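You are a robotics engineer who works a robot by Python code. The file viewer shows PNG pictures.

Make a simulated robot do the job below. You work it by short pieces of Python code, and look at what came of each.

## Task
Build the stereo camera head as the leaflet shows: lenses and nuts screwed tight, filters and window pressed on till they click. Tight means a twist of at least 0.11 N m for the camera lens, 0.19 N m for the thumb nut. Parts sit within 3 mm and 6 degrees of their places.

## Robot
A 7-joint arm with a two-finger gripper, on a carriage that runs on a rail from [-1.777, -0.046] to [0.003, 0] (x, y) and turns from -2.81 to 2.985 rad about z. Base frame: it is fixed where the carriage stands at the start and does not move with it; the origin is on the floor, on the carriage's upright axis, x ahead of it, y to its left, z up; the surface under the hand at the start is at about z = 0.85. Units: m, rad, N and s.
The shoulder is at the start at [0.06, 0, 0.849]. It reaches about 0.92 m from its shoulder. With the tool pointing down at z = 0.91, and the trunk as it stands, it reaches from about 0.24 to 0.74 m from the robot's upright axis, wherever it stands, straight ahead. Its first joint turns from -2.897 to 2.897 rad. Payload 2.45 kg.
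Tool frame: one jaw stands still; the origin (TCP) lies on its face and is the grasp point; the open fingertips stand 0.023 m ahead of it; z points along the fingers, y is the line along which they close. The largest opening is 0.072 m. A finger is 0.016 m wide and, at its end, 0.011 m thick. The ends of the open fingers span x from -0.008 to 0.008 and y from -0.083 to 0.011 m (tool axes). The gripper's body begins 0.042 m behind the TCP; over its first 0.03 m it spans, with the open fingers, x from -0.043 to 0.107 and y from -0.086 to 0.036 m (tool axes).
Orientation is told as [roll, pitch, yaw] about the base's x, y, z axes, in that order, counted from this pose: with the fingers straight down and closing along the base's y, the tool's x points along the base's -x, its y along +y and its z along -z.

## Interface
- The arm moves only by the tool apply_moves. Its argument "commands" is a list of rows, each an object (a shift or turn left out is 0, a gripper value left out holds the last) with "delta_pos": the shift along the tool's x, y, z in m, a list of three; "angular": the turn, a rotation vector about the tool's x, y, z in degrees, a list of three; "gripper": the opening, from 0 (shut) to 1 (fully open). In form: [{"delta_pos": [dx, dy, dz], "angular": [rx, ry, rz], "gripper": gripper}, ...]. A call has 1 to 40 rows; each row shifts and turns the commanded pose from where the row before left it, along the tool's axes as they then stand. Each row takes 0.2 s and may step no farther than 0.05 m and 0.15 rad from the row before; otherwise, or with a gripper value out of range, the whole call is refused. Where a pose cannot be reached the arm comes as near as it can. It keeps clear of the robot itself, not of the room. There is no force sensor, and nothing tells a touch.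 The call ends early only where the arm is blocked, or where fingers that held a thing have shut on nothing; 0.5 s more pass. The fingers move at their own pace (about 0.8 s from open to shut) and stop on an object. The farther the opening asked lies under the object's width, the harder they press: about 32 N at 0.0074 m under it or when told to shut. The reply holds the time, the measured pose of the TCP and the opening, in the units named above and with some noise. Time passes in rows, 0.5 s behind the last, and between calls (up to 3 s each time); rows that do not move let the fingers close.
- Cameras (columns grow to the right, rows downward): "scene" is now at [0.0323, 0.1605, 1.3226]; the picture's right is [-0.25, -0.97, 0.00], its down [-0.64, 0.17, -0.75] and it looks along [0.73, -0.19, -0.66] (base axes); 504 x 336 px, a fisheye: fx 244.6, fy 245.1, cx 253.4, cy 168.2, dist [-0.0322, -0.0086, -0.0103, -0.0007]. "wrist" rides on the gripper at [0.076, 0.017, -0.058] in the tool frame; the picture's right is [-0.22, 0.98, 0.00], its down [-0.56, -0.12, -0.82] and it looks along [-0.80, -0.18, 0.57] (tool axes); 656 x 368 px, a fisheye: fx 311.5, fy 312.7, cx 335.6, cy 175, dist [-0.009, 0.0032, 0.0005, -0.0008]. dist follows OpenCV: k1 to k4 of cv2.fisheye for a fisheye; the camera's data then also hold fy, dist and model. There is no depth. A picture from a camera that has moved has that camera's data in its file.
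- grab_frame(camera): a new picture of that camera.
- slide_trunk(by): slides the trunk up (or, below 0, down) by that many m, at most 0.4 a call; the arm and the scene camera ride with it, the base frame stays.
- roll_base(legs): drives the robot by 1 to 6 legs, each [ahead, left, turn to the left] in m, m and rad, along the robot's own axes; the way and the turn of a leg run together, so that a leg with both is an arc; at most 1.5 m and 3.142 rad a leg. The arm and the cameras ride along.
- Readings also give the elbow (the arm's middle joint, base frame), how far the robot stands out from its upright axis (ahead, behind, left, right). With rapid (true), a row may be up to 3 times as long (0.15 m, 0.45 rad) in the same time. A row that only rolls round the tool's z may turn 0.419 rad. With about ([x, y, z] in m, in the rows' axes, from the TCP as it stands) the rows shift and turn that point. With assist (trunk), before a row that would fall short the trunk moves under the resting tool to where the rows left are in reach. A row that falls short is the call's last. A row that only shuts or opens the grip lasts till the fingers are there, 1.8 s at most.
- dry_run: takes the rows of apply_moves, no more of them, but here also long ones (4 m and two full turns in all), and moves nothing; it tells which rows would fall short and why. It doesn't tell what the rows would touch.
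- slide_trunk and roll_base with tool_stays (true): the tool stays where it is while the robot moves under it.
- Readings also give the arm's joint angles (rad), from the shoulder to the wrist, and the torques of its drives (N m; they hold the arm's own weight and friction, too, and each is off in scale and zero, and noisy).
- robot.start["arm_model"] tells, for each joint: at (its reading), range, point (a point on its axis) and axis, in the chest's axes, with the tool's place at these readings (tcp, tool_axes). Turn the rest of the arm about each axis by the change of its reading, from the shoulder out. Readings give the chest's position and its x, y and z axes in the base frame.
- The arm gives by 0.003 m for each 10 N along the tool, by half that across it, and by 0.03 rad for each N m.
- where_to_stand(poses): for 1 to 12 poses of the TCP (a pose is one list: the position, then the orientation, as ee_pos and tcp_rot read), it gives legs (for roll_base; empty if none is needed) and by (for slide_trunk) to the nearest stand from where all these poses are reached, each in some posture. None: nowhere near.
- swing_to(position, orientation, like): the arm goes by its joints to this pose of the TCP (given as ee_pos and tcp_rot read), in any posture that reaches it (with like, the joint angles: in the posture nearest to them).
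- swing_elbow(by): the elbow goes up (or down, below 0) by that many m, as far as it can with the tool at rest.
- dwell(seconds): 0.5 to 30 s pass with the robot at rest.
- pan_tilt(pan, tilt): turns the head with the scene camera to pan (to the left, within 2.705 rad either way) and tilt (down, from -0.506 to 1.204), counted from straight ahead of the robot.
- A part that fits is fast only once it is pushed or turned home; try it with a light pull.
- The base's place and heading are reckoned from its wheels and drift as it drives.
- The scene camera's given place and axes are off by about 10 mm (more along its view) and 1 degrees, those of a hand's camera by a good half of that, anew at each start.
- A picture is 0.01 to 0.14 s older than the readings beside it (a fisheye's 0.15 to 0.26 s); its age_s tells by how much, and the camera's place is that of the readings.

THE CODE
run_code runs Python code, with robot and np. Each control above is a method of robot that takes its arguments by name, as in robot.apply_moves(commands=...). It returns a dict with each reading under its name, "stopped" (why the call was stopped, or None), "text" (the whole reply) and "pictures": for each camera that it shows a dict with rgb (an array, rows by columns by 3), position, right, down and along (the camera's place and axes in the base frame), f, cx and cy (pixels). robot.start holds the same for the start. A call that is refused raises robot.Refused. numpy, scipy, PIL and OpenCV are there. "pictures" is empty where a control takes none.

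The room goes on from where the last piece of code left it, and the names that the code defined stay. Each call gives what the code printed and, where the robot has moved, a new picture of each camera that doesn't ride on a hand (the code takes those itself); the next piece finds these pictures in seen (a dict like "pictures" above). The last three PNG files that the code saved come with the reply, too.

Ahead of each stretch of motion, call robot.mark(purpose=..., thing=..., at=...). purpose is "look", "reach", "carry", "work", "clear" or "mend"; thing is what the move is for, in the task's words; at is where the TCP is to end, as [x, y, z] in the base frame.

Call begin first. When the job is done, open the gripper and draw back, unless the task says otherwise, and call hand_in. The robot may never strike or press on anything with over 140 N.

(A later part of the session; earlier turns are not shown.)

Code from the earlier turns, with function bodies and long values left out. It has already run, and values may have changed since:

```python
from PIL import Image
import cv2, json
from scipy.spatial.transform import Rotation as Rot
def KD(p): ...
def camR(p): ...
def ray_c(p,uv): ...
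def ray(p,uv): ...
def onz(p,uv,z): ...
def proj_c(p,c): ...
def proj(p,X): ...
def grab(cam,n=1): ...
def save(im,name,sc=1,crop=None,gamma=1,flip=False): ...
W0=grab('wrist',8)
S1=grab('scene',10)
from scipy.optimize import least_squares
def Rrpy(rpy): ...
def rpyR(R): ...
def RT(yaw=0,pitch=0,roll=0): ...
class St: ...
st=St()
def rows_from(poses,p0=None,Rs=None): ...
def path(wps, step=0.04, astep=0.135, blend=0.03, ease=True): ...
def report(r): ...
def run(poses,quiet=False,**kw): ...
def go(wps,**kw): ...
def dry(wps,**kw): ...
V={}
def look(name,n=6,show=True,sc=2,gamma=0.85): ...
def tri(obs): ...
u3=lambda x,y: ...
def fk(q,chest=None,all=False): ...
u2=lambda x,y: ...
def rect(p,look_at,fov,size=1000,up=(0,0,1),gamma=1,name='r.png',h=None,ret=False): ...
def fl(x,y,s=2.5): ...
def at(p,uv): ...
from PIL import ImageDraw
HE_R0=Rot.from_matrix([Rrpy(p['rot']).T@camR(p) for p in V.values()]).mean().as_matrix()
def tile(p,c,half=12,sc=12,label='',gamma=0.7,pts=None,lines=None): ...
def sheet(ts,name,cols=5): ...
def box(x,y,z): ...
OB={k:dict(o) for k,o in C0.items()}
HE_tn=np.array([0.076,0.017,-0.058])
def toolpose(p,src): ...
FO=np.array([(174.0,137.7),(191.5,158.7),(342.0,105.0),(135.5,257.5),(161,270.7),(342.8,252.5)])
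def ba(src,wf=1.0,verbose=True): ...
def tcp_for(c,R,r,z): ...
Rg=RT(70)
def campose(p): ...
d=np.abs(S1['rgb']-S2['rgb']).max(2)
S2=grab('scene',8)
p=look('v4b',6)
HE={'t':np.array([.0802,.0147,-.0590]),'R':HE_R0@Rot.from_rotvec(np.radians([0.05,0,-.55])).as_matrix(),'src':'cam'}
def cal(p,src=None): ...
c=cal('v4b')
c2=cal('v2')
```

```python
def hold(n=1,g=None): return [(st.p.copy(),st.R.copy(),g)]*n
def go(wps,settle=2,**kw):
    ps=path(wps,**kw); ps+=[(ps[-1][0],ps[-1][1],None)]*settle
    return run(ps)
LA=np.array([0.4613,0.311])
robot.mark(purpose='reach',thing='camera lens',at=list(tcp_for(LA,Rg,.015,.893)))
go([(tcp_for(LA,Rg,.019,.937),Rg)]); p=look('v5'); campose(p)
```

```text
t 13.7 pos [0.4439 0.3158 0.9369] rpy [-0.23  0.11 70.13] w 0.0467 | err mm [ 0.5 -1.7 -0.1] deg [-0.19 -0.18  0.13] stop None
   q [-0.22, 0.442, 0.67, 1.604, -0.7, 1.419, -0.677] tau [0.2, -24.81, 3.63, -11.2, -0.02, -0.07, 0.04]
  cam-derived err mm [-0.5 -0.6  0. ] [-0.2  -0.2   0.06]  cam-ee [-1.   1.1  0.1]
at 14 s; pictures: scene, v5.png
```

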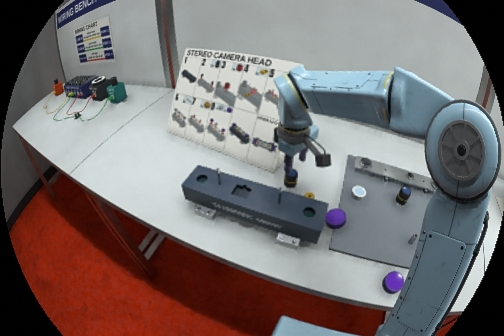

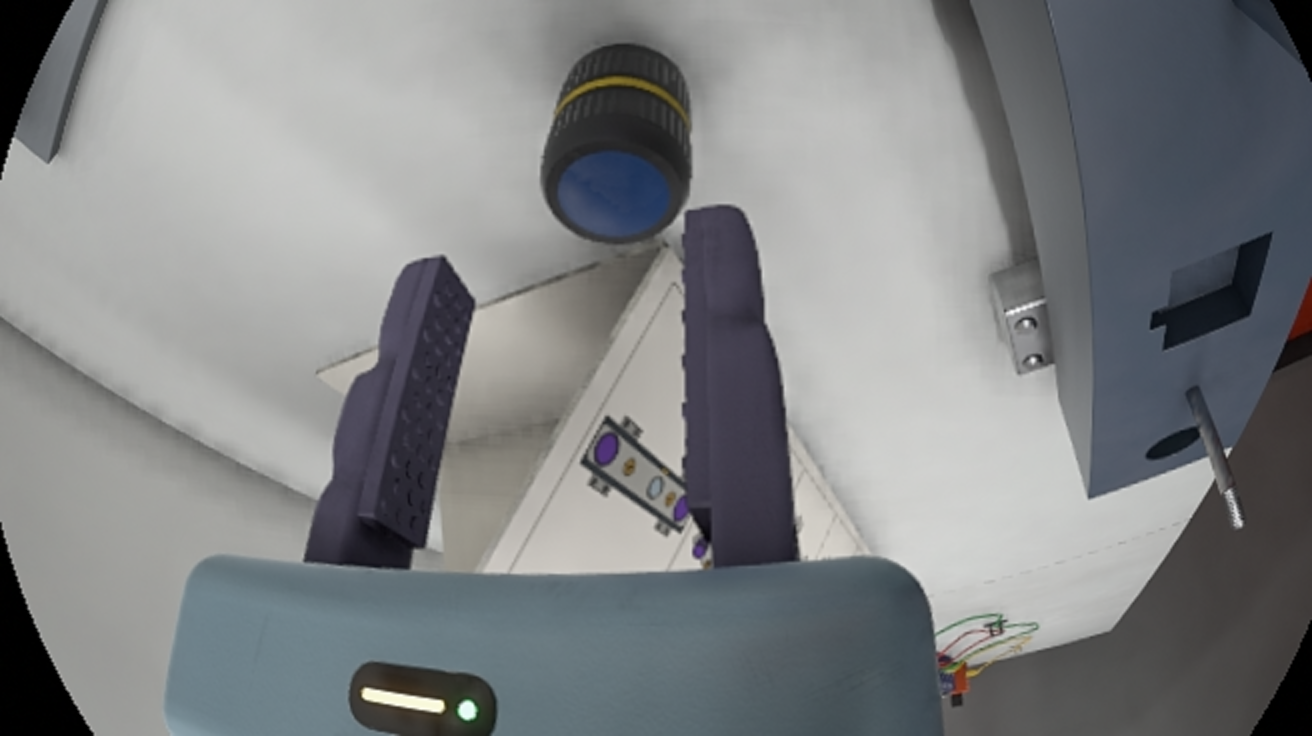

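```python
from scipy.ndimage import map_coordinates, gaussian_filter
def circ(c,r,n=48,a0=0,a1=360,ax=None):
    a=np.radians(np.linspace(a0,a1,n,endpoint=(a1-a0)<360)); ax=np.eye(3) if ax is None else ax
    return np.array(c)+r*(np.cos(a)[:,None]*ax[:,0]+np.sin(a)[:,None]*ax[:,1])
def edges(p,uv,wt=(1/3,1/3,1/3),pol=0,sr=3,thr=3,nrm=None):
    # uv: ordered curve points; normal points outward from the curve's mean; pol=+1: brighter outward
    t=np.gradient(uv,axis=0); n=np.c_[t[:,1],-t[:,0]]; n/=np.linalg.norm(n,axis=1)[:,None]
    ref=(uv-uv.mean(0)) if nrm is None else np.array(nrm)
    if np.sum(n*ref)<0: n=-n
    s=np.arange(-sr-1,sr+1.01,.125); P=uv[:,None]+s[None,:,None]*n[:,None]
    if wt is None:
        pr=np.stack([map_coordinates(p['rgb'][...,k].astype(float),[P[...,1],P[...,0]],order=3,mode='nearest') for k in range(3)],-1)
        g=np.linalg.norm(pr[:,8:]-pr[:,:-8],axis=-1)/1.73
    else:
        pr=map_coordinates(p['rgb']@np.array(wt,float),[P[...,1],P[...,0]],order=3,mode='nearest')
        g=pr[:,8:]-pr[:,:-8]; g=np.abs(g) if pol==0 else g*pol
    sm=s[4:-4]; k=g.argmax(1); ok=(k>1)&(k<len(sm)-2)&(g.max(1)>thr)&(uv[:,1]>1.5)&(uv[:,0]>2)&(uv[:,0]<653)
    return (uv+sm[k][:,None]*n)[ok]
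def fitcirc2(P):
    s=least_squares(lambda x:(np.hypot(P[:,0]-x[0],P[:,1]-x[1])-x[2])*1e3,[*P[:,:2].mean(0),P[:,:2].std()*.1+.005],loss='cauchy',f_scale=.2,x_scale=1e-3); return s.x,np.median(np.abs(s.fun))
def mcirc(p,c,r,wt=None,pol=0,sr=4,a0=0,a1=360,thr=3,fixr=False):
    c=np.array(c,float)
    for s_ in (sr,max(1.5,sr/2),1.5):
        E=edges(p,proj(p,circ(c,r,72,a0,a1)),wt,pol,s_,thr); P=onz(p,E,c[2])
        s=least_squares(lambda x:(np.hypot(P[:,0]-x[0],P[:,1]-x[1])-(r if fixr else x[2]))*1e3,[c[0],c[1],r],loss='cauchy',f_scale=.25,x_scale=1e-3)
        c[:2]=s.x[:2]; r=r if fixr else s.x[2]
    return c,r,E,np.median(np.abs(s.fun))
ts=[];ob=[]
for v in ('v4b','v5'):
    c=cal(v); cc,rr,E,e=mcirc(c,[.4613,.311,.896],.0115,(-1,0,1),-1); print(v,cc,rr,e); ts.append(tile(c,proj(c,cc)[0],45,6,pts=E)); ob.append((c,proj(c,cc)[0]))
print(tri(ob)); OB['lensA2']={'v4b':ob[0][1],'v5':ob[1][1]}
sheet(ts,'a.png')
C1={'m2':{'v4b':u2(241,175),'v5':u2(49,163)},'lb':{'v1':u2(1106,347),'v4b':u2(490,384),'v5':u2(316,373)},
'hc':{'v2':u2(1117,203),'v4b':u2(1152,481),'v5':u2(1090,498)},'nutA':{'v4b':u2(912,6)},
'pk1':{'v2':u2(895,139),'v4b':u2(1226,370),'v5':u2(1162,350)},'pk2':{'v2':u2(903,67),'v4b':u2(1284,341),'v5':u2(1251,315)},'pk3':{'v2':u2(806,63),'v4b':u2(1303,294),'v5':u2(1273,232)},
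'hL':{'v2':u2(1075,121),'v4b':u2(1219,437),'v5':u2(1174,444)},'sL':{'v2':u2(1026,162),'v4b':u2(1274,494),'v5':u2(1239,526)}}
ts=[tile(V[v],uv,12,10,k+' '+v,pts=[uv]) for k,o in C1.items() for v,uv in o.items()]
ts+=[tile(V['v5'],u,12,10,pts=[u]) for u in (u2(443,256),u2(476,299),u2(425,547),u2(372,517))]
sheet(ts,'b.png',7)
```

```text
v4b [0.4603 0.312  0.896 ] 0.011847279895523847 0.010029677254852834
v5 [0.4589 0.3124 0.896 ] 0.011869808263033894 0.05325980245488894
[0.4603 0.314  0.894 ]
at 14 s; pictures: a.png, b.png
```

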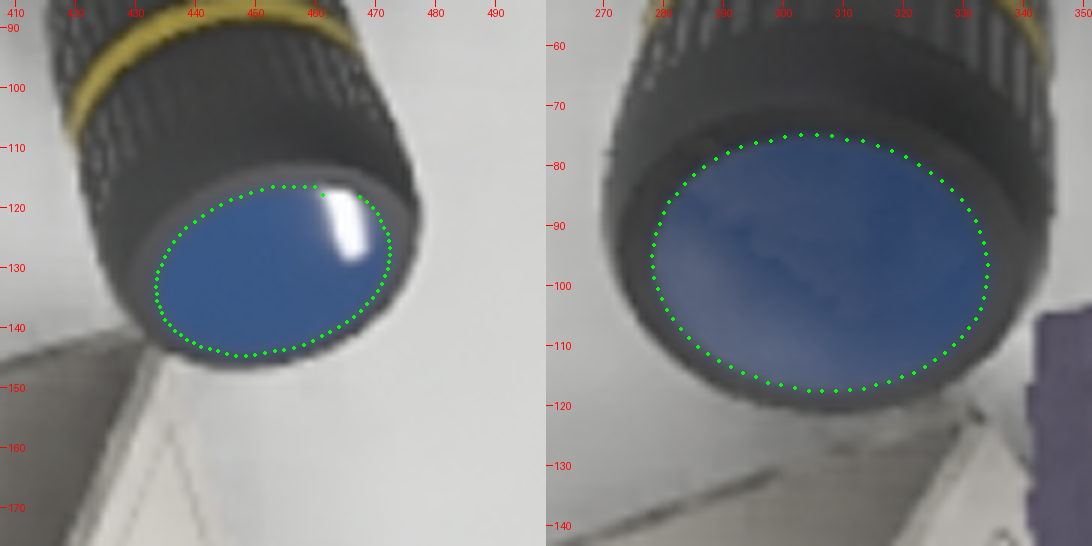

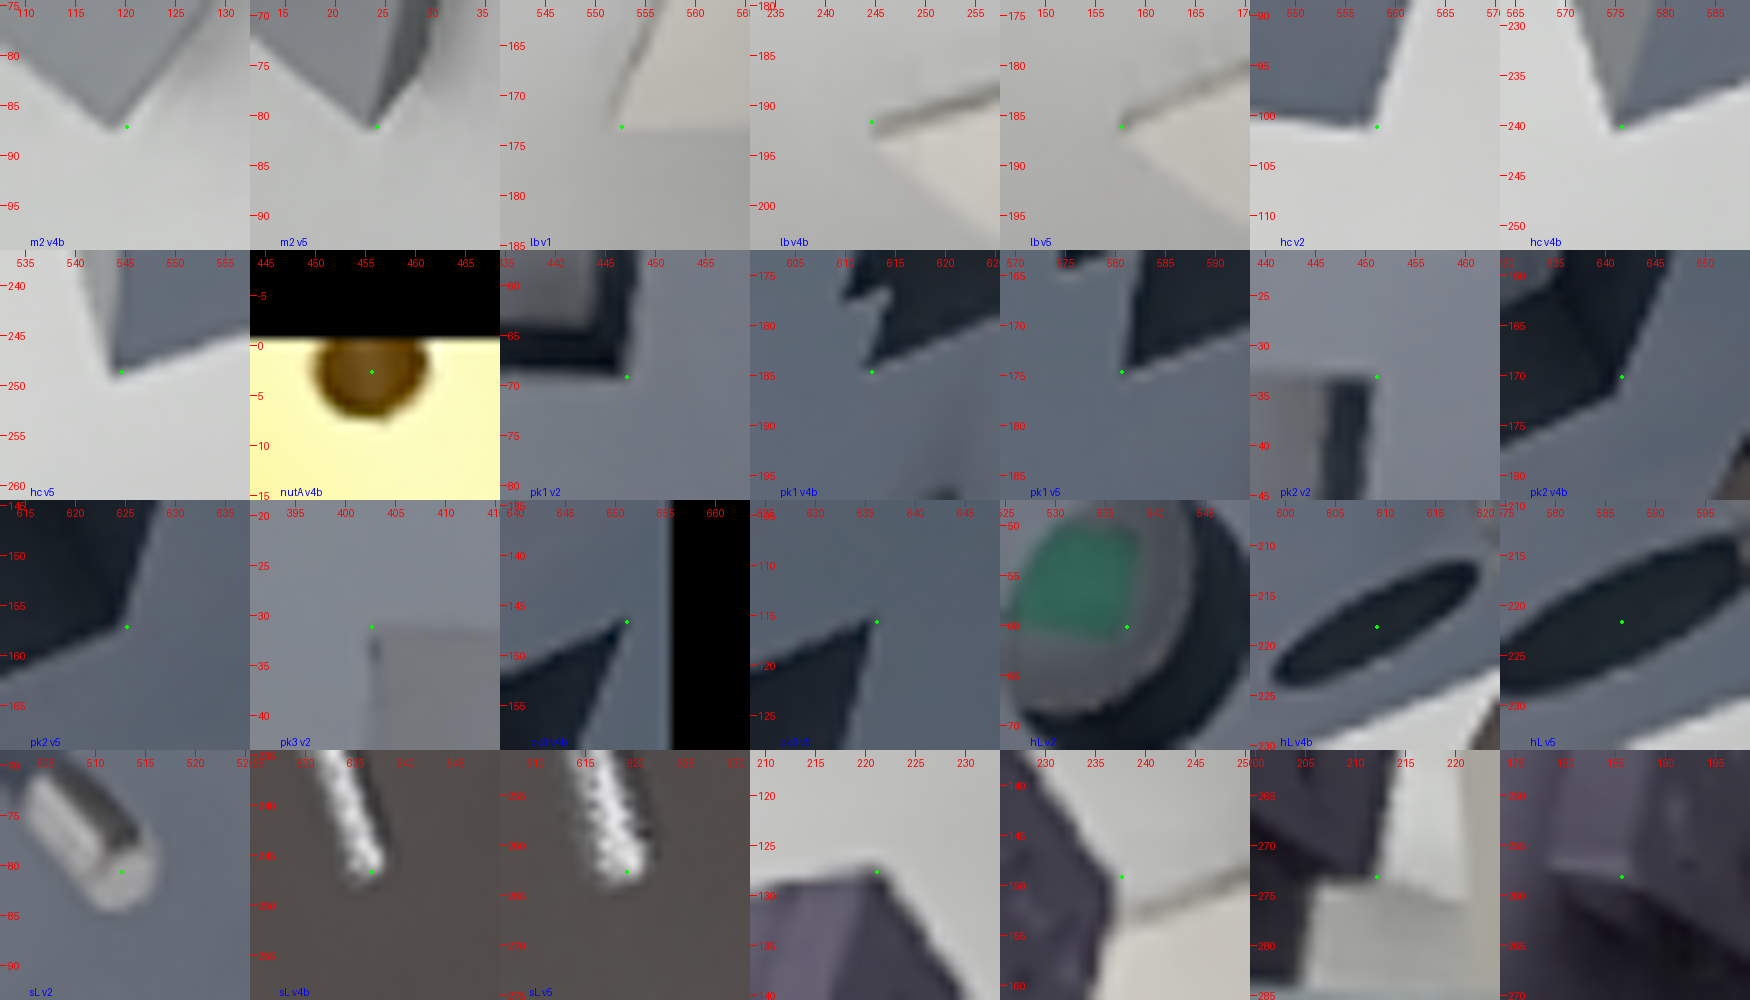

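```python
OB['m2'].update({'v4b':(118.9,87.9),'v5':(23.8,82.0)})
OB['lb']={'v1':(551.2,173.3),'v4b':(244.6,193.2),'v5':(157.3,186.6)}
OB['hc']={'v2':(557.7,101.8),'v4b':(575.0,240.9),'v5':(543.6,249.4)}
OB['nutA']['v4b']=(455.5,2.2)
OB['pk1']={'v2':(446.8,69.4),'v4b':(611.7,185.0),'v5':(580.8,175.3)}
OB['pk2']={'v2':(450.9,33.0),'v4b':(641.2,171.7),'v5':(624.8,157.2)}
OB['pk3']={'v2':(402.3,31.0),'v4b':(651.0,146.4),'v5':(635.7,115.6)}
OB['sL']={'v2':(512.9,81.3),'v4b':(636.6,247.3),'v5':(619.1,263.2)}
UNSET={'v1','v2','v3'}
FO2=np.array([(221.3,127.2),(237.6,149.6)])
def ba(src,wf=1.0,verbose=True,sp=.0003,sr=.001):
    keys=list(OB); X0=np.array([tri([(cal(v),uv) for v,uv in OB[k].items()]) for k in keys])
    vs=sorted({v for k in keys for v in OB[k]}); TP={v:toolpose(V[v],src) for v in vs}; nv=len(vs)
    idx={v:([i for i,k in enumerate(keys) if v in OB[k]],np.array([OB[k][v] for k in keys if v in OB[k]])) for v in vs}
    def res(x):
        t=HE_tn+x[:3];R=HE_R0@Rot.from_rotvec(x[3:6]).as_matrix();hw,zt,zu,dy=x[6:10];D=x[10:10+6*nv].reshape(-1,6);X=x[10+6*nv:].reshape(-1,3);o=[]
        for v,d in zip(vs,D):
            e,T=TP[v]; e=e+d[:3]; T=Rot.from_rotvec(d[3:]).as_matrix()@T; i,uv=idx[v]
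            o+=list(((proj_c(V[v],((X[i]-e)@T-t)@R)-uv)/.25).ravel())
            o+=list(d[:3]/(max(sp,.0012) if v in UNSET else sp))+list(d[3:]/(max(sr,.005) if v in UNSET else sr))
        for grp in SAMEZ:
            z=np.array([X[keys.index(k),2] for k in grp if k in keys]); o+=list((z-z.mean())/.0001)
        F=np.array([[hw,-.072-dy,zt],[-hw,-.072-dy,zt],[hw,dy,zt],[hw,-.072-dy,zu],[-hw,-.072-dy,zu],[hw,dy,zu],[hw,-.0467-dy,zt],[-hw,-.0467-dy,zt]])
        o+=list(((proj_c(W0,(F-t)@R)-np.r_[FO,FO2])/.5*wf).ravel())
        return np.r_[o,x[:3]/.006,x[3:6]/.012,(hw-.008)/.0005,(zt-.023)/.0003,(zu+.03)/.01,(dy-.0002)/.0003]
    s=least_squares(res,np.r_[np.zeros(6),.008,.023,-.026,0,np.zeros(6*nv),X0.ravel()],x_scale=1e-3)
    x=s.x; sd=np.sqrt(np.diag(np.linalg.inv(s.jac.T@s.jac)))
    print(src,wf,'cost',round(2*s.cost,1),'dof',len(s.fun)-len(x),'t',((HE_tn+x[:3])*1e3).round(2),'r',np.degrees(x[3:6]).round(2),(x[6:10]*1e3).round(2),'sd',(sd[:3]*1e3).round(2),np.degrees(sd[3:6]).round(2))
    PX=dict(zip(keys,x[10+6*nv:].reshape(-1,3)))
    if verbose:
        print(' fing',(s.fun[-26:-10]*.5).round(1))
        for v,d in zip(vs,x[10:10+6*nv].reshape(-1,6)): print('  ',v,(d[:3]*1e3).round(2),np.degrees(d[3:]).round(2))
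        if verbose>1:
            for k,P in PX.items(): print('  ',k,P)
    return x,PX
SAMEZ=[('m1','m2','m3'),('hc','pk1','pk2','pk3','pk4','hL','hR','hc2')]
for src in ('ee','cam'):
    ba(src,0,False); x,PX=ba(src,1,2)
```

```text
ee 0 cost 36.5 dof 74 t [ 80.72  15.89 -57.41] r [ 0.11 -0.12 -0.54] [  8.   23.  -30.    0.2] sd [0.7  0.67 3.11] [0.1  0.12 0.09]
ee 1 cost 56.0 dof 74 t [ 80.42  15.16 -59.5 ] r [ 0.1  -0.07 -0.46] [  7.36  23.02 -31.15   0.83] sd [0.4  0.3  0.51] [0.09 0.1  0.06]
 fing [ 0.2  0.3  0.  -0.3 -0.3  0.  -0.5 -1.  -0.3  0.4  0.   0.3  0.7 -0.1  0.2  0.5]
   v1 [0.21 0.09 0.51] [-0.12  0.01  0.15]
   v2 [0.02 0.2  0.58] [-0.2  -0.03  0.09]
   v3 [0.99 0.64 0.46] [-0.05 -0.1   0.02]
   v4b [ 0.04  0.09 -0.34] [-0.02 -0.01 -0.01]
   v5 [-0.05 -0.15  0.28] [0.01 0.01 0.  ]
   w0 [-0.06  0.   -0.04] [-0.02  0.02  0.01]
   ph1 [ 0.6101 -0.0788  0.8753]
   ph2 [0.6065 0.059  0.8754]
   nutA [0.4305 0.2527 0.8642]
   lensA [0.5113 0.2335 0.8952]
   lensB [0.5097 0.0053 0.903 ]
   win [0.4866 0.1312 0.8733]
   sp1 [ 0.3853 -0.0302  0.8877]
   sp2 [ 0.4327 -0.2769  0.8802]
   m1 [ 0.6568 -0.1796  0.8576]
   m2 [0.6483 0.1804 0.8576]
   m3 [ 0.3189 -0.1883  0.8576]
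   red [ 0.4067 -0.128   0.9084]
   lensA2 [0.4597 0.3114 0.896 ]
   lb [0.6715 0.3433 0.8526]
   hc [0.367  0.5241 0.92  ]
   pk1 [0.3478 0.4066 0.92  ]
   pk2 [0.3168 0.4057 0.9199]
   pk3 [0.3184 0.3688 0.92  ]
   sL [0.3318 0.4408 0.9673]
cam 0 cost 44.4 dof 74 t [ 80.51  15.67 -58.94] r [ 0.07 -0.05 -0.51] [  8.   23.  -30.    0.2] sd [0.7  0.67 3.1 ] [0.1  0.12 0.09]
cam 1 cost 61.6 dof 74 t [ 80.43  15.06 -59.39] r [ 0.06 -0.03 -0.44] [  7.36  23.   -31.11   0.79] sd [0.39 0.3  0.51] [0.09 0.1  0.06]
 fing [ 0.2  0.3 -0.  -0.3 -0.4 -0.  -0.4 -1.  -0.2  0.4  0.1  0.3  0.7 -0.1  0.2  0.4]
   v1 [-0.23 -0.44  0.04] [-0.19  0.    0.11]
   v2 [0.12 0.59 0.39] [-0.16  0.1   0.16]
   v3 [-0.02  1.    0.04] [-0.13 -0.03 -0.03]
   v4b [-0.48 -0.02 -0.06] [0.01 0.06 0.  ]
   v5 [ 0.45 -0.03  0.08] [-0.02 -0.04  0.02]
   w0 [ 0.04 -0.03 -0.05] [-0.03  0.   -0.01]
   ph1 [ 0.6092 -0.0767  0.8757]
   ph2 [0.6055 0.0608 0.8758]
   nutA [0.4303 0.2539 0.8644]
   lensA [0.5108 0.2348 0.8955]
   lensB [0.5092 0.0071 0.9032]
   win [0.4862 0.1328 0.8736]
   sp1 [ 0.3851 -0.028   0.8882]
   sp2 [ 0.4324 -0.2743  0.8805]
   m1 [ 0.6558 -0.1772  0.8582]
   m2 [0.6469 0.1819 0.8582]
   m3 [ 0.3189 -0.1857  0.8582]
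   red [ 0.4064 -0.1255  0.9087]
   lensA2 [0.4595 0.3129 0.8956]
   lb [0.6702 0.3441 0.8533]
   hc [0.3668 0.5247 0.9201]
   pk1 [0.3477 0.4074 0.92  ]
   pk2 [0.3168 0.4065 0.92  ]
   pk3 [0.3184 0.3697 0.9201]
   sL [0.3317 0.4416 0.9672]
at 14 s; pictures: none, as the robot has not moved
```

```python
_tp=toolpose
def toolpose(p,src):
    if src=='ee': return p['ee'],Rrpy(p['rot'])
    R=camR(p)@HE_R0.T; e=p['position']-R@HE_tn
    if src=='cam': return e,R
    return (e+p['ee'])/2,Rot.from_matrix([R,Rrpy(p['rot'])]).mean().as_matrix()
x,PX=ba('mid',1,1)
HE.update(t=HE_tn+x[:3],R=HE_R0@Rot.from_rotvec(x[3:6]).as_matrix(),src='mid')
c=cal('v5'); cc,rr,E,e=mcirc(c,[.4596,.3122,.8958],.0118,(-1,0,1),-1); print(cc,rr,(cc-c['e'])@c['T'])
def silh(c,cen,r,z0,z1,sr=4,n=12,wt=None,ax=np.array([0,0,1.])):
    # signed distances of the two silhouette edges of a cylinder from its assumed axis
    cen=np.array(cen,float); v=cen-c['position']; v-=ax*(v@ax); D=np.linalg.norm(v); v/=D; s=np.cross(ax,v); out=[];EE=[]
    for sg in (1,-1):
        a=np.arcsin(r/D); o=r*(sg*s*np.cos(a)-v*np.sin(a))
        P=np.array([cen+o+ax*z for z in np.linspace(z0,z1,n)]); E=edges(c,proj(c,P),wt,0,sr)
        if len(E)==0: out.append(np.array([np.nan])); continue
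        d=ray(c,E); m=np.cross(ax,d); m/=np.linalg.norm(m,axis=1)[:,None]; out.append(m@(c['position']-cen)); EE+=list(E)
    return out,EE
o,E=silh(c,cc,.016,-.036,-.001); print((o[0]*1e3).round(1),(o[1]*1e3).round(1))
LA=cc[:2].copy()
robot.mark(purpose='reach',thing='camera lens',at=list(tcp_for(LA,Rg,.016,.892)))
go([(tcp_for(LA,Rg,.0185,.892),Rg)],step=.025,settle=1); p=look('v6'); campose(p)
c=cal('v6'); cc,rr,E,e=mcirc(c,cc,.0118,(-1,0,1),-1,sr=6); print(cc,rr,e,(cc-c['e'])@c['T'])
```

```text
mid 1 cost 54.8 dof 74 t [ 80.43  15.11 -59.44] r [ 0.08 -0.05 -0.45] [  7.36  23.01 -31.13   0.81] sd [0.39 0.3  0.51] [0.09 0.1  0.06]
 fing [ 0.2  0.3 -0.  -0.3 -0.4  0.  -0.4 -1.  -0.3  0.4  0.1  0.3  0.7 -0.1  0.2  0.4]
   v1 [-0.01 -0.17  0.28] [-0.15  0.01  0.13]
   v2 [0.07 0.39 0.48] [-0.18  0.03  0.13]
   v3 [0.49 0.82 0.25] [-0.09 -0.06 -0.  ]
   v4b [-0.22  0.03 -0.2 ] [-0.01  0.02 -0.  ]
   v5 [ 0.2  -0.09  0.18] [-0.01 -0.02  0.01]
   w0 [-0.01 -0.01 -0.04] [-0.02  0.01 -0.  ]
[0.4592 0.312  0.8958] 0.011925756448458166 [-0.0014 -0.0162  0.0412]
[16.6 16.7 16.9 17.  16.6 16.4 16.8 16.8 16.8 16.7 16.3 16.2] [-16.4 -16.6 -16.9 -16.8 -16.2 -16.4 -16.5 -16.6 -16.8 -16.7 -16.5 -16.1]
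t 14.8 pos [0.4407 0.3186 0.8918] rpy [-0.11  0.11 70.13] w 0.0467 | err mm [-1.1  0.2 -0.2] deg [-0.15 -0.07  0.13] stop None
   q [-0.234, 0.483, 0.656, 1.688, -0.686, 1.278, -0.588] tau [0.19, -26.0, 3.38, -11.17, -0.06, -0.06, 0.09]
  cam-derived err mm [-0.5  1.5  0.2] [-0.24 -0.21  0.07]  cam-ee [0.6 1.3 0.4]
[0.4536 0.3081 0.8958] 0.011095115827091167 0.03840281400306622 [ 0.0062 -0.0157 -0.0037]
at 15 s; pictures: scene, v6.png
```

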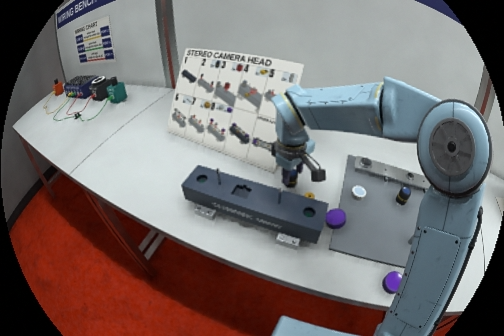

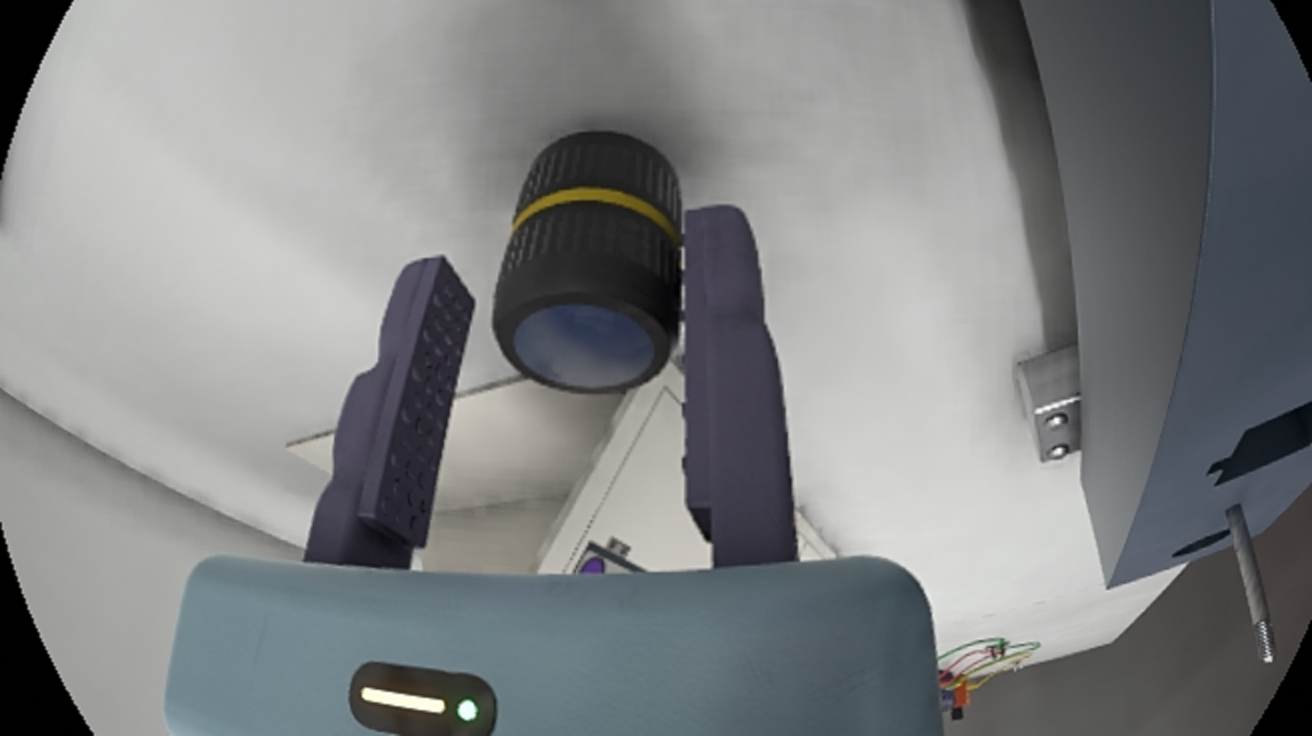

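```python
c=cal('v6')
ts=[tile(c,proj(c,PX[k])[0],12,12,k,pts=proj(c,PX[k])) for k in ('lb','hc','pk1','pk2','sL')]
sheet(ts,'a.png'); sheet([tile(c,proj(c,cc)[0],60,6,pts=E,lines=[proj(c,circ([.4592,.312,.8958],.0119))])],'b.png')
print(p['age_s'],st.r['text'])
```

```text
0.197 time_s: 14.8
ee_pos: [0.4407, 0.3186, 0.8918]
tcp_rot: [-0.002, 0.002, 1.224]
grip_width: 0.0467
joint angles: [-0.234, 0.483, 0.656, 1.688, -0.686, 1.278, -0.588]
joint torques: [0.19, -26.0, 3.38, -11.17, -0.06, -0.06, 0.09]
elbow: [0.266, 0.0761, 1.1964]
joints allow a turn about the tool's z of: [5.76, -2.618]
trunk travel left (down, up): [-0.332, 0.258]
robot x, y, heading: [0.0004, -0.0032, -0.001]
stands out: [0.522, 1.99, 0.384, 0.219]
chest position: [-0.0001, 0.0005, 0.8479]
chest axes: [[1.0, 0.0, 0.0], [0.0, 1.0, 0.0], [0.0, 0.0, 1.0]]
head pan, tilt: [0.421, 0.749]
at 15 s; pictures: a.png, b.png
```

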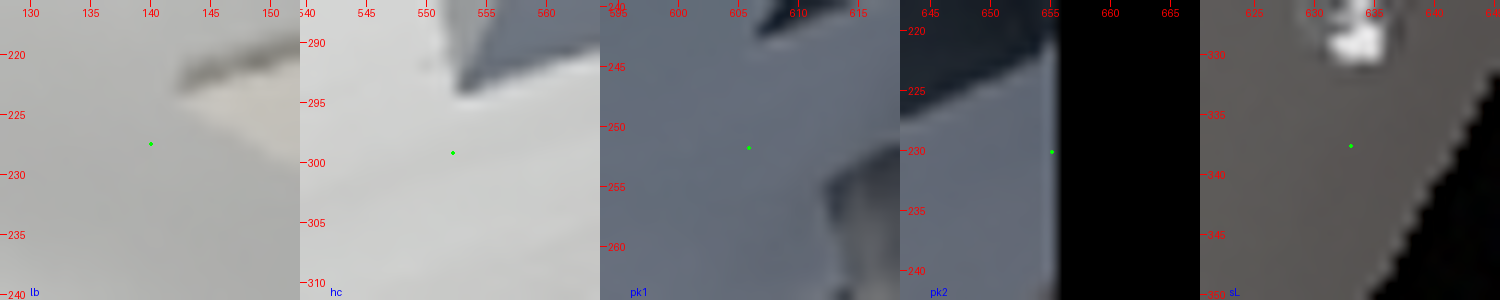

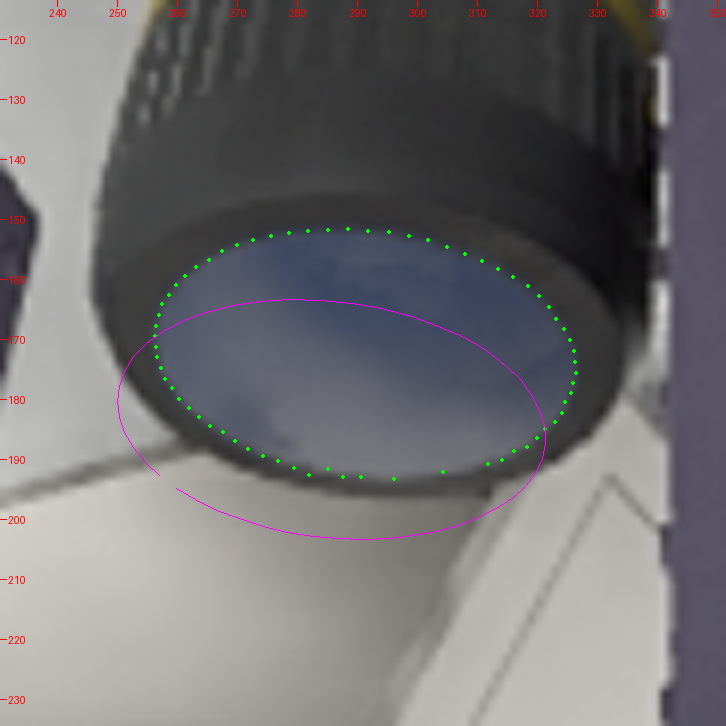

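```python
def look(name,n=6,show=True,sc=2,gamma=0.85,wait=True):
    if wait: st.r=robot.dwell(seconds=0.5)
    p=grab('wrist',n); p['ee']=np.array(st.r['ee_pos']); p['rot']=np.array(st.r['tcp_rot']); p['w']=st.r['grip_width']; p['cmd']=(st.p.copy(),st.R.copy()); p['q']=st.r['joint angles']; V[name]=p
    if show: save(p['rgb'],name+'.png',sc,gamma=gamma)
    e,T=toolpose(p,'cam'); print(name,'ee-cmd',((p['ee']-st.p)*1e3).round(1),'cam-cmd',((e-st.p)*1e3).round(1),'rot',np.degrees(Rot.from_matrix(toolpose(p,'mid')[1]@st.R.T).as_rotvec()).round(2),'w',p['w'],'tau',st.r['joint torques'])
    return cal(p)
def go(wps,settle=0,**kw):
    ps=path(wps,**kw); ps+=[(ps[-1][0],ps[-1][1],None)]*settle
    return run(ps)
UNSET|={'v5'}
c=look('v6',show=False)
cc,rr,E,e=mcirc(c,[.4592,.312,.8958],.0118,(-1,0,1),-1,sr=6); print(cc,rr,e,(cc-c['e'])@c['T'])
ts=[tile(c,proj(c,PX[k])[0],12,12,k,pts=proj(c,PX[k])) for k in ('lb','hc','pk1','pk2','sL')]
sheet(ts,'a.png'); sheet([tile(c,proj(c,cc)[0],60,6,pts=E,lines=[proj(c,circ([.4592,.312,.8958],.0119))])],'b.png')
```

```text
v6 ee-cmd [-0.9  0.1  0.2] cam-cmd [-0.3  1.4  0.6] rot [-0.21 -0.21  0.1 ] w 0.0467 tau [0.15, -25.86, 3.1, -11.36, -0.13, 0.03, 0.03]
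[0.4582 0.3115 0.8958] 0.011777060817716357 0.0504703842995613 [ 0.0014 -0.0186 -0.0033]
at 15 s; pictures: scene, a.png, b.png
```

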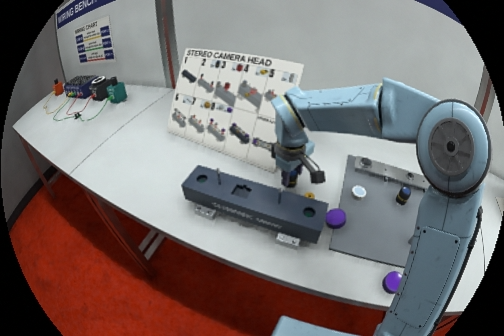

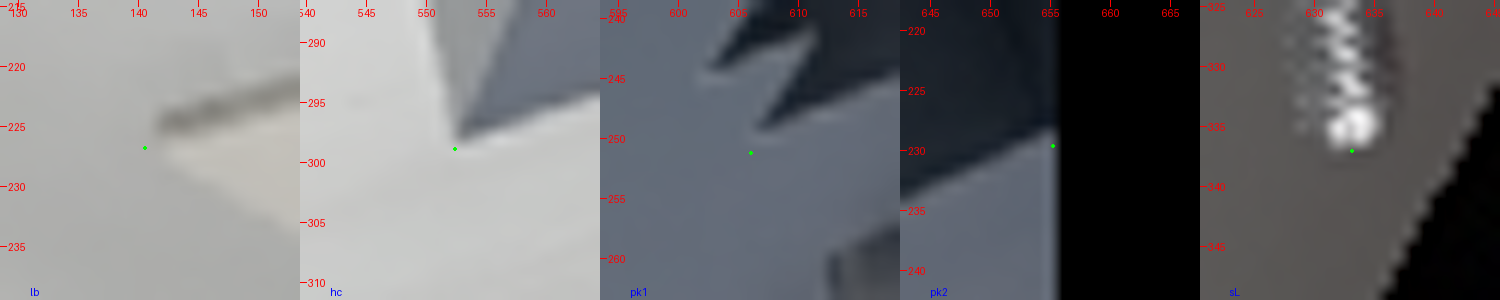

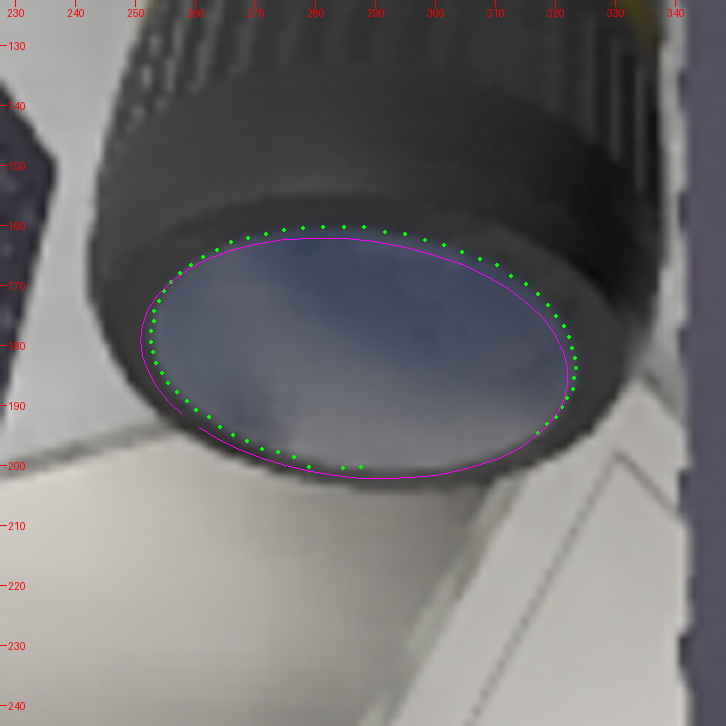

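```python
OB['lb']['v6']=(141.0,225.9);OB['hc']['v6']=(552.4,298.6);OB['pk1']['v6']=(606.4,249.7);OB['sL']['v6']=(633.2,336.4);OB['lensA2']['v6']=proj(c,cc)[0]
def intool(c):
    q=dict(c); q['position']=HE['t'].copy(); q['right'],q['down'],q['along']=HE['R'].T; return q
def tcirc(c,guess,r,wt=None,pol=0,sr=6,**kw):
    # circle of known radius, square to the tool's z: its centre in the tool frame
    q=intool(c); cc,rr,E,e=mcirc(q,guess,r,wt,pol,sr,**kw); return HE['t']+(cc-HE['t'])*r/rr,E,e
def grip(g,dp=(0,0,0)):
    ps=[]
    if np.linalg.norm(dp)>0: ps.append((st.p+st.R@np.array(dp),st.R.copy(),None))
    ps.append(((ps[0][0] if ps else st.p.copy()),st.R.copy(),g)); return run(ps)
grip(0.0,(0.0004,-0.0022,0))
c=look('v7',show=False); print(tcirc(c,[0,-.0165,-.003],.0119,(-1,0,1),-1)[::2])
HL=np.array([0.331,0.4878]); R1=RT(188)
wps=[(st.p+[-.005,0,.07],Rg),((0.37,0.37,1.03),RT(110)),(tcp_for(HL,R1,.0165,1.03)+[.01,0,0],RT(175)),(tcp_for(HL,R1,.0165,.985),R1)]
dry(wps,astep=.145)
```

```text
t 16.2 pos [0.4436 0.3171 0.8934] rpy [-0.23  0.11 70.13] w 0.0314 | err mm [-0.2 -0.1  1.4] deg [-0.19 -0.18  0.13] stop None
   q [-0.229, 0.483, 0.654, 1.686, -0.686, 1.276, -0.593] tau [-1.0, -25.25, 3.69, -10.46, -0.1, -0.02, 0.16]
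v7 ee-cmd [-0.2 -0.   1.4] cam-cmd [0.2 0.6 1.1] rot [-0.21 -0.18  0.1 ] w 0.0314 tau [-0.75, -24.68, 4.03, -10.75, -0.01, 0.05, 0.1]
(array([-0.0003, -0.0156, -0.0032]), np.float64(0.05487793085160765))
18 every row is in reach
at 17 s; pictures: scene
```

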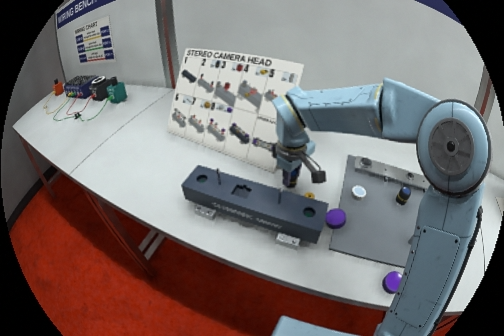

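```python
robot.mark(purpose='carry',thing='camera lens',at=list(tcp_for(HL,R1,.0157,.96)))
wps[-1]=(tcp_for(HL,R1,.0157,.985),R1)
go(wps,astep=.145); c=look('v8',gamma=.7); print(tcirc(c,[0,-.0157,-.003],.0119,(-1,0,1),-1)[::2])
```

```text
t 20.8 pos [0.3332 0.4723 0.9838] rpy [  -0.29   -0.29 -172.12] w 0.0314 | err mm [ 0.   0.  -1.2] deg [ 0.24  0.32 -0.12] stop None
   q [-0.482, 0.648, 1.028, 1.293, -1.1, 1.794, -2.388] tau [-0.32, -28.73, 6.75, -10.69, 0.14, -0.06, 0.09]
v8 ee-cmd [ 0.2 -0.5 -1.6] cam-cmd [ 0.1 -0.5  0.4] rot [ 0.12  0.15 -0.13] w 0.0314 tau [-0.6, -28.75, 6.41, -11.06, 0.09, -0.02, 0.09]
(array([-0.0005, -0.0157, -0.0029]), np.float64(0.03716195632080116))
at 21 s; pictures: scene, v8.png
```

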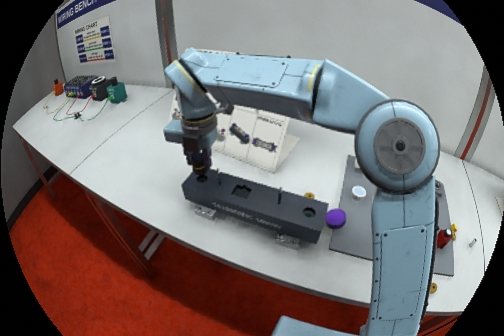

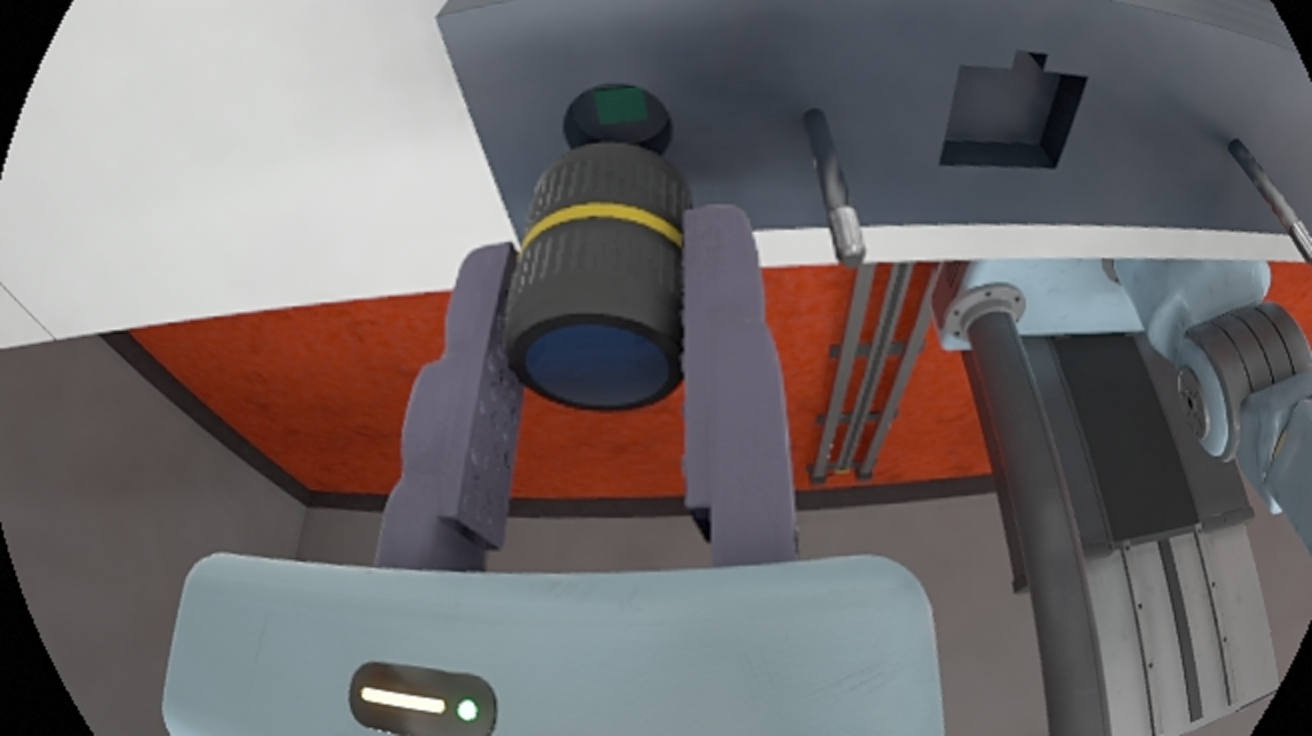

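```python
OB['hc']['v8']=u2(436,16);OB['pk1']['v8']=u2(960,66);OB['pk2']['v8']=u2(938,166);OB['pk3']['v8']=u2(1056,168);OB['sL']['v8']=u2(852,256)
OB['pk4']={'v8':u2(1087,76),'v2':u2(804,136)}
OB['sR']={'v2':u2(614,154)}; del OB['sR']
x,PX=ba('mid',1,1,sp=.0007,sr=.0012)
HE.update(t=HE_tn+x[:3],R=HE_R0@Rot.from_rotvec(x[3:6]).as_matrix())
def shift(c,d):
    q=dict(c); T=Rot.from_rotvec(d[3:6]).as_matrix()@c['T']; e=c['e']+d[:3]; q['e']=e;q['T']=T;q['position']=e+T@HE['t']; q['right'],q['down'],q['along']=(T@HE['R']).T; return q
vs=sorted({v for k in OB for v in OB[k]}); DD=dict(zip(vs,x[10:10+6*len(vs)].reshape(-1,6)))
for k in ('hc','pk1','pk2','pk3','pk4','sL'): print(k,PX[k])
zt=PX['hc'][2]
c8=shift(cal('v8'),DD['v8']); c2=shift(cal('v2'),DD['v2'])
print(mcirc(c8,[*HL,zt],.0125,a0=-120,a1=120)[:2],mcirc(c2,[*HL,zt],.0125)[:2],mcirc(c2,[.3364,.239,zt],.0125)[:2])
print(onz(c2,[u2(418,201),u2(1117,203),u2(381,47),u2(1156,54),u2(839,149),u2(860,149)],zt),onz(c8,[u2(1017,50),u2(1048,53)],zt))
print(onz(c2,u2(614,154),PX['sL'][2]))
```

```text
mid 1 cost 77.3 dof 96 t [ 80.38  15.32 -59.86] r [ 0.23 -0.14 -0.46] [  7.36  23.01 -31.32   0.9 ] sd [0.31 0.3  0.47] [0.08 0.1  0.07]
 fing [ 0.4  0.4  0.1 -0.3 -0.3 -0.  -0.5 -1.  -0.4  0.4 -0.1  0.3  0.7 -0.   0.2  0.5]
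   v1 [-0.05 -0.24  0.29] [-0.15  0.    0.12]
   v2 [ 0.21  0.31 -0.18] [-0.17 -0.05  0.09]
   v3 [ 0.58  0.53 -0.03] [-0.11 -0.11 -0.03]
   v4b [-0.69  0.2  -0.78] [ 0.02  0.04 -0.05]
   v5 [-0.05  0.01 -0.54] [ 0.05 -0.02 -0.04]
   v6 [ 0.25 -0.23  0.11] [-0.02 -0.02  0.03]
   v8 [ 0.25 -0.13  0.99] [ 0.03 -0.04  0.04]
   w0 [-0.05 -0.06 -0.16] [-0.03  0.01 -0.01]
hc [0.3671 0.524  0.9195]
pk1 [0.3476 0.4067 0.9196]
pk2 [0.3167 0.406  0.9195]
pk3 [0.3183 0.3692 0.9196]
pk4 [0.3486 0.3701 0.9195]
sL [0.332  0.4411 0.9665]
(array([0.3303, 0.4884, 0.9195]), np.float64(0.01317998908981427)) (array([0.3304, 0.4879, 0.9195]), np.float64(0.013057366452575827)) (array([0.3367, 0.2383, 0.9195]), np.float64(0.01309806170348013))
[[0.3737 0.2034 0.9195]
 [0.3665 0.5245 0.9195]
 [0.3007 0.2044 0.9195]
 [0.2927 0.5216 0.9195]
 [0.3535 0.3846 0.9195]
 [0.353  0.3932 0.9195]] [[0.3533 0.3926 0.9195]
 [0.3536 0.3838 0.9195]]
[0.3349 0.3035 0.9665]
at 21 s; pictures: none, as the robot has not moved
```

```python
HP=dict(ox=.3335,oy=.3632,oz=.9195,yaw=np.radians(1.4),a=.0367,b=.1603,h=.125,hr=.0131,pv=.0249,pu=0.,pa=.0153,pb=.0184,nd=.0053,nb=.0044,s1=.0779,s2=-.0597,sr=.003)
def HF(H=None):
    H=H or HP; return np.array([H['ox'],H['oy'],H['oz']]),Rot.from_euler('z',H['yaw']).as_matrix()
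def hw(l,H=None):
    o,R=HF(H); return np.array(l,float)@R.T+o
def seg(a,b,n,m=.12): 
    a=np.r_[a,0][:3];b=np.r_[b,0][:3]; return a+np.linspace(m,1-m,n)[:,None]*(b-a)
def hcurves(H,cam):
    a,b,pv,pu,pa,pb,nd,nb=[H[k] for k in 'a b pv pu pa pb nd nb'.split()]
    C={'back':seg((a,-b),(a,b),50,.02),'front':seg((-a,-b),(-a,b),50,.02),'left':seg((-a,b),(a,b),20,.05),'right':seg((-a,-b),(a,-b),20,.05),
    'hL':circ([0,H['h'],0],H['hr'],36),'hR':circ([0,-H['h'],0],H['hr'],36),
    'pf':seg((pu-pa,pv-pb),(pu-pa,pv+pb),12),'pl':seg((pu-pa,pv+pb),(pu+pa,pv+pb),12),'pr':seg((pu-pa,pv-pb),(pu+pa,pv-pb),12),
    'pb1':seg((pu+pa,pv+nb),(pu+pa,pv+pb),5,.2),'pb2':seg((pu+pa,pv-nb),(pu+pa,pv-pb),5,.2),'pn':seg((pu+pa+nd,pv-nb),(pu+pa+nd,pv+nb),3,.3)}
    C={k:hw(v,H) for k,v in C.items()}
    for k in ('s1','s2'):
        cen=hw([0,H[k],0],H); v=(cen-cam)*[1,1,0]; v/=np.linalg.norm(v); s=np.array([-v[1],v[0],0])
        for sg in (1,-1): C[k+'+-'[sg<0]]=cen+sg*H['sr']*s+np.linspace(.003,.028,10)[:,None]*np.array([0,0,1.])
    return C
def gmask(p,extra=()):
    m=np.zeros((368,656),np.uint8); q=intool(p); w=p['w']
    cv2.fillPoly(m,[np.array([(78,368),(88,278),(105,272),(450,272),(468,295),(476,368)])],1)
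    cv2.fillPoly(m,[np.array([(338,100),(374,98),(386,155),(396,185),(403,285),(338,285)])],1)
    P=np.array([[a,b,z] for a in(-.009,.009) for b,z in((-w+.001,.024),(-w-.012,.024),(-w+.001,-.045),(-w-.021,-.045),(-w-.018,-.005))])
    for Q in [P,*extra]: cv2.fillPoly(m,[cv2.convexHull(proj(q,Q).round().astype(np.int32))],1)
    yy,xx=np.mgrid[:368,:656]; m[np.hypot(xx-335.6,yy-175)>328]=1; m[:2]=1; m[:,-3:]=1
    return cv2.dilate(m,np.ones((3,3),np.uint8))
def match(c,C,mask,sr=2.,thr=4):
    M={}
    s=np.arange(-sr-1,sr+1.01,.125)
    if '_sp' not in c:
        from scipy.ndimage import spline_filter
        c['_sp']=[spline_filter(c['rgb'][...,k].astype(float),3,mode='nearest') for k in range(3)]
    for k,X in C.items():
        uv=proj(c,X); t=np.gradient(uv,axis=0); n=np.c_[t[:,1],-t[:,0]]; n/=np.linalg.norm(n,axis=1)[:,None]+1e-12
        ii=uv.round().astype(int); ok=(ii[:,0]>=0)&(ii[:,0]<656)&(ii[:,1]>=0)&(ii[:,1]<368); ok[ok]=mask[ii[ok,1],ii[ok,0]]==0
        if not ok.any(): continue
        P=uv[:,None]+s[None,:,None]*n[:,None]
        pr=np.stack([map_coordinates(c['_sp'][j],[P[...,1],P[...,0]],order=3,mode='nearest',prefilter=False) for j in range(3)],-1)
        g=np.linalg.norm(pr[:,8:]-pr[:,:-8],axis=-1)/1.73; sm=s[4:-4]; j=g.argmax(1); ok&=(j>1)&(j<len(sm)-2)&(g.max(1)>thr)
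        if ok.any(): M[k]=(np.where(ok)[0],(uv+sm[j][:,None]*n)[ok],n[ok])
    return M
def mres(c,C,M):
    X=np.concatenate([C[k][m[0]] for k,m in M.items()]); E=np.concatenate([m[1] for m in M.values()]); n=np.concatenate([m[2] for m in M.values()])
    return np.sum((proj(c,X)-E)*n,1)
rob=lambda r,s=.3:np.sign(r)*np.sqrt(np.log1p((r/s)**2))
HV={'v2':DD['v2'].copy(),'v4b':DD['v4b'].copy(),'v5':DD['v5'].copy(),'v6':DD['v6'].copy(),'v8':DD['v8'].copy()}
lenshull=np.r_[circ([0,-.0157,.034],.018),circ([0,-.0157,-.004],.018)]
MASK={v:gmask(V[v],[lenshull] if v=='v8' else []) for v in HV}; SKIP={}
def hfit(free=None,iters=2):
    ks=free or list(HP); vs=list(HV)
    for it in range(iters):
        cs={v:cal(v) for v in vs}; Ms={}
        for v in vs:
            c=shift(cs[v],HV[v]); Ms[v]=match(c,{k:X for k,X in hcurves(HP,c['position']).items() if not k.startswith(SKIP.get(v,('#',)))},MASK[v])
        def res(x):
            H=dict(HP); H.update(zip(ks,x)); o=[]
            for v,d in zip(vs,x[len(ks):].reshape(-1,6)):
                c=shift(cs[v],d); o+=[rob(mres(c,hcurves(H,c['position']),Ms[v])),d[:3]/(.0012 if v in UNSET else .0006),d[3:]/(.005 if v in UNSET else .0015)]
            return np.concatenate(o)
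        s=least_squares(res,np.r_[[HP[k] for k in ks],np.concatenate([HV[v] for v in vs])],x_scale=1e-3,max_nfev=25)
        HP.update(zip(ks,s.x)); HV.update(zip(vs,s.x[len(ks):].reshape(-1,6)))
    print({k:round(float(v),5) for k,v in HP.items()})
    for v in vs:
        c=shift(cs[v],HV[v]); r=mres(c,hcurves(HP,c['position']),Ms[v]); print(v,(HV[v][:3]*1e3).round(2),np.degrees(HV[v][3:]).round(2),len(r),np.median(np.abs(r)).round(2),' ee-mid',((c['ee']-cs[v]['e'])*1e3).round(2))
hfit()
def overlay(c,C,name,sc=2.5,gamma=.7,crop=None,pts=None):
    crop=crop or (0,0,656,368); im=c['rgb'][crop[1]:crop[3],crop[0]:crop[2]].astype(np.float32)
    im=cv2.resize(im,None,fx=sc,fy=sc,interpolation=cv2.INTER_CUBIC); I=Image.fromarray((255*(np.clip(im,0,255)/255)**gamma).astype(np.uint8)); d=ImageDraw.Draw(I)
    for X in (C.values() if isinstance(C,dict) else C):
        for u in (proj(c,X)-crop[:2]+.5)*sc-.5: d.ellipse([u[0]-1,u[1]-1,u[0]+1,u[1]+1],fill=(0,255,0))
    for u in ([] if pts is None else (np.array(pts)-crop[:2]+.5)*sc-.5): d.ellipse([u[0]-1,u[1]-1,u[0]+1,u[1]+1],fill=(255,0,255))
    I.save(name)
c8=shift(cal('v8'),HV['v8']); overlay(c8,hcurves(HP,c8['position']),'a.png')
print('hole in tool',(hw([0,HP['h'],0])-c8['e'])@c8['T'])
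lt,E,e=tcirc(c8,[0,-.0157,-.003],.0119,(-1,0,1),-1); print(lt)
q=intool(c8)
for nm,z,r in (('band top',.0185,.0168),('band bot',.021,.0168),('bottom',.034,.0165)):
    cc,rr,E,e=mcirc(q,[0,-.0157,z],r,sr=3,a0=-45,a1=65); print(nm,cc,rr,e)
overlay(q,[circ([lt[0],lt[1],z],.0166) for z in (.0185,.021,.034)],'b.png',6,crop=(230,30,380,220))
```

```text
{'ox': 0.3336, 'oy': 0.36282, 'oz': 0.91962, 'yaw': 0.02273, 'a': 0.03739, 'b': 0.16014, 'h': 0.12521, 'hr': 0.01306, 'pv': 0.02513, 'pu': -1e-05, 'pa': 0.01536, 'pb': 0.01844, 'nd': 0.00504, 'nb': 0.00299, 's1': 0.07818, 's2': -0.05989, 'sr': 0.00271}
v2 [-0.37  0.03  0.38] [-0.17 -0.15 -0.08] 295 0.13  ee-mid [ 0.05 -0.32  0.11]
v4b [-0.27 -0.36 -0.4 ] [ 0.09 -0.08 -0.02] 173 0.12  ee-mid [-0.14 -0.74  0.28]
v5 [-0.42  0.36 -0.88] [ 0.12 -0.02 -0.17] 177 0.13  ee-mid [ 0.5  -0.57 -0.06]
v6 [ 0.19  0.57 -0.01] [ 0.07 -0.02  0.05] 148 0.15  ee-mid [-0.32 -0.66 -0.21]
v8 [ 0.29 -0.31  0.54] [-0.05  0.02  0.01] 174 0.16  ee-mid [ 0.07  0.01 -0.98]
hole in tool [-0.0004 -0.0166  0.0653]
[-0.0005 -0.0156 -0.0031]
band top [ 0.     -0.0154  0.0185] 0.01645278262349653 0.05166808038871602
band bot [-0.0378 -0.0317  0.021 ] 0.055282933364430416 0.13561155441955616
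bottom [ 0.0016 -0.0148  0.034 ] 0.01614035628432796 0.05874651374085903
at 21 s; pictures: a.png, b.png
```

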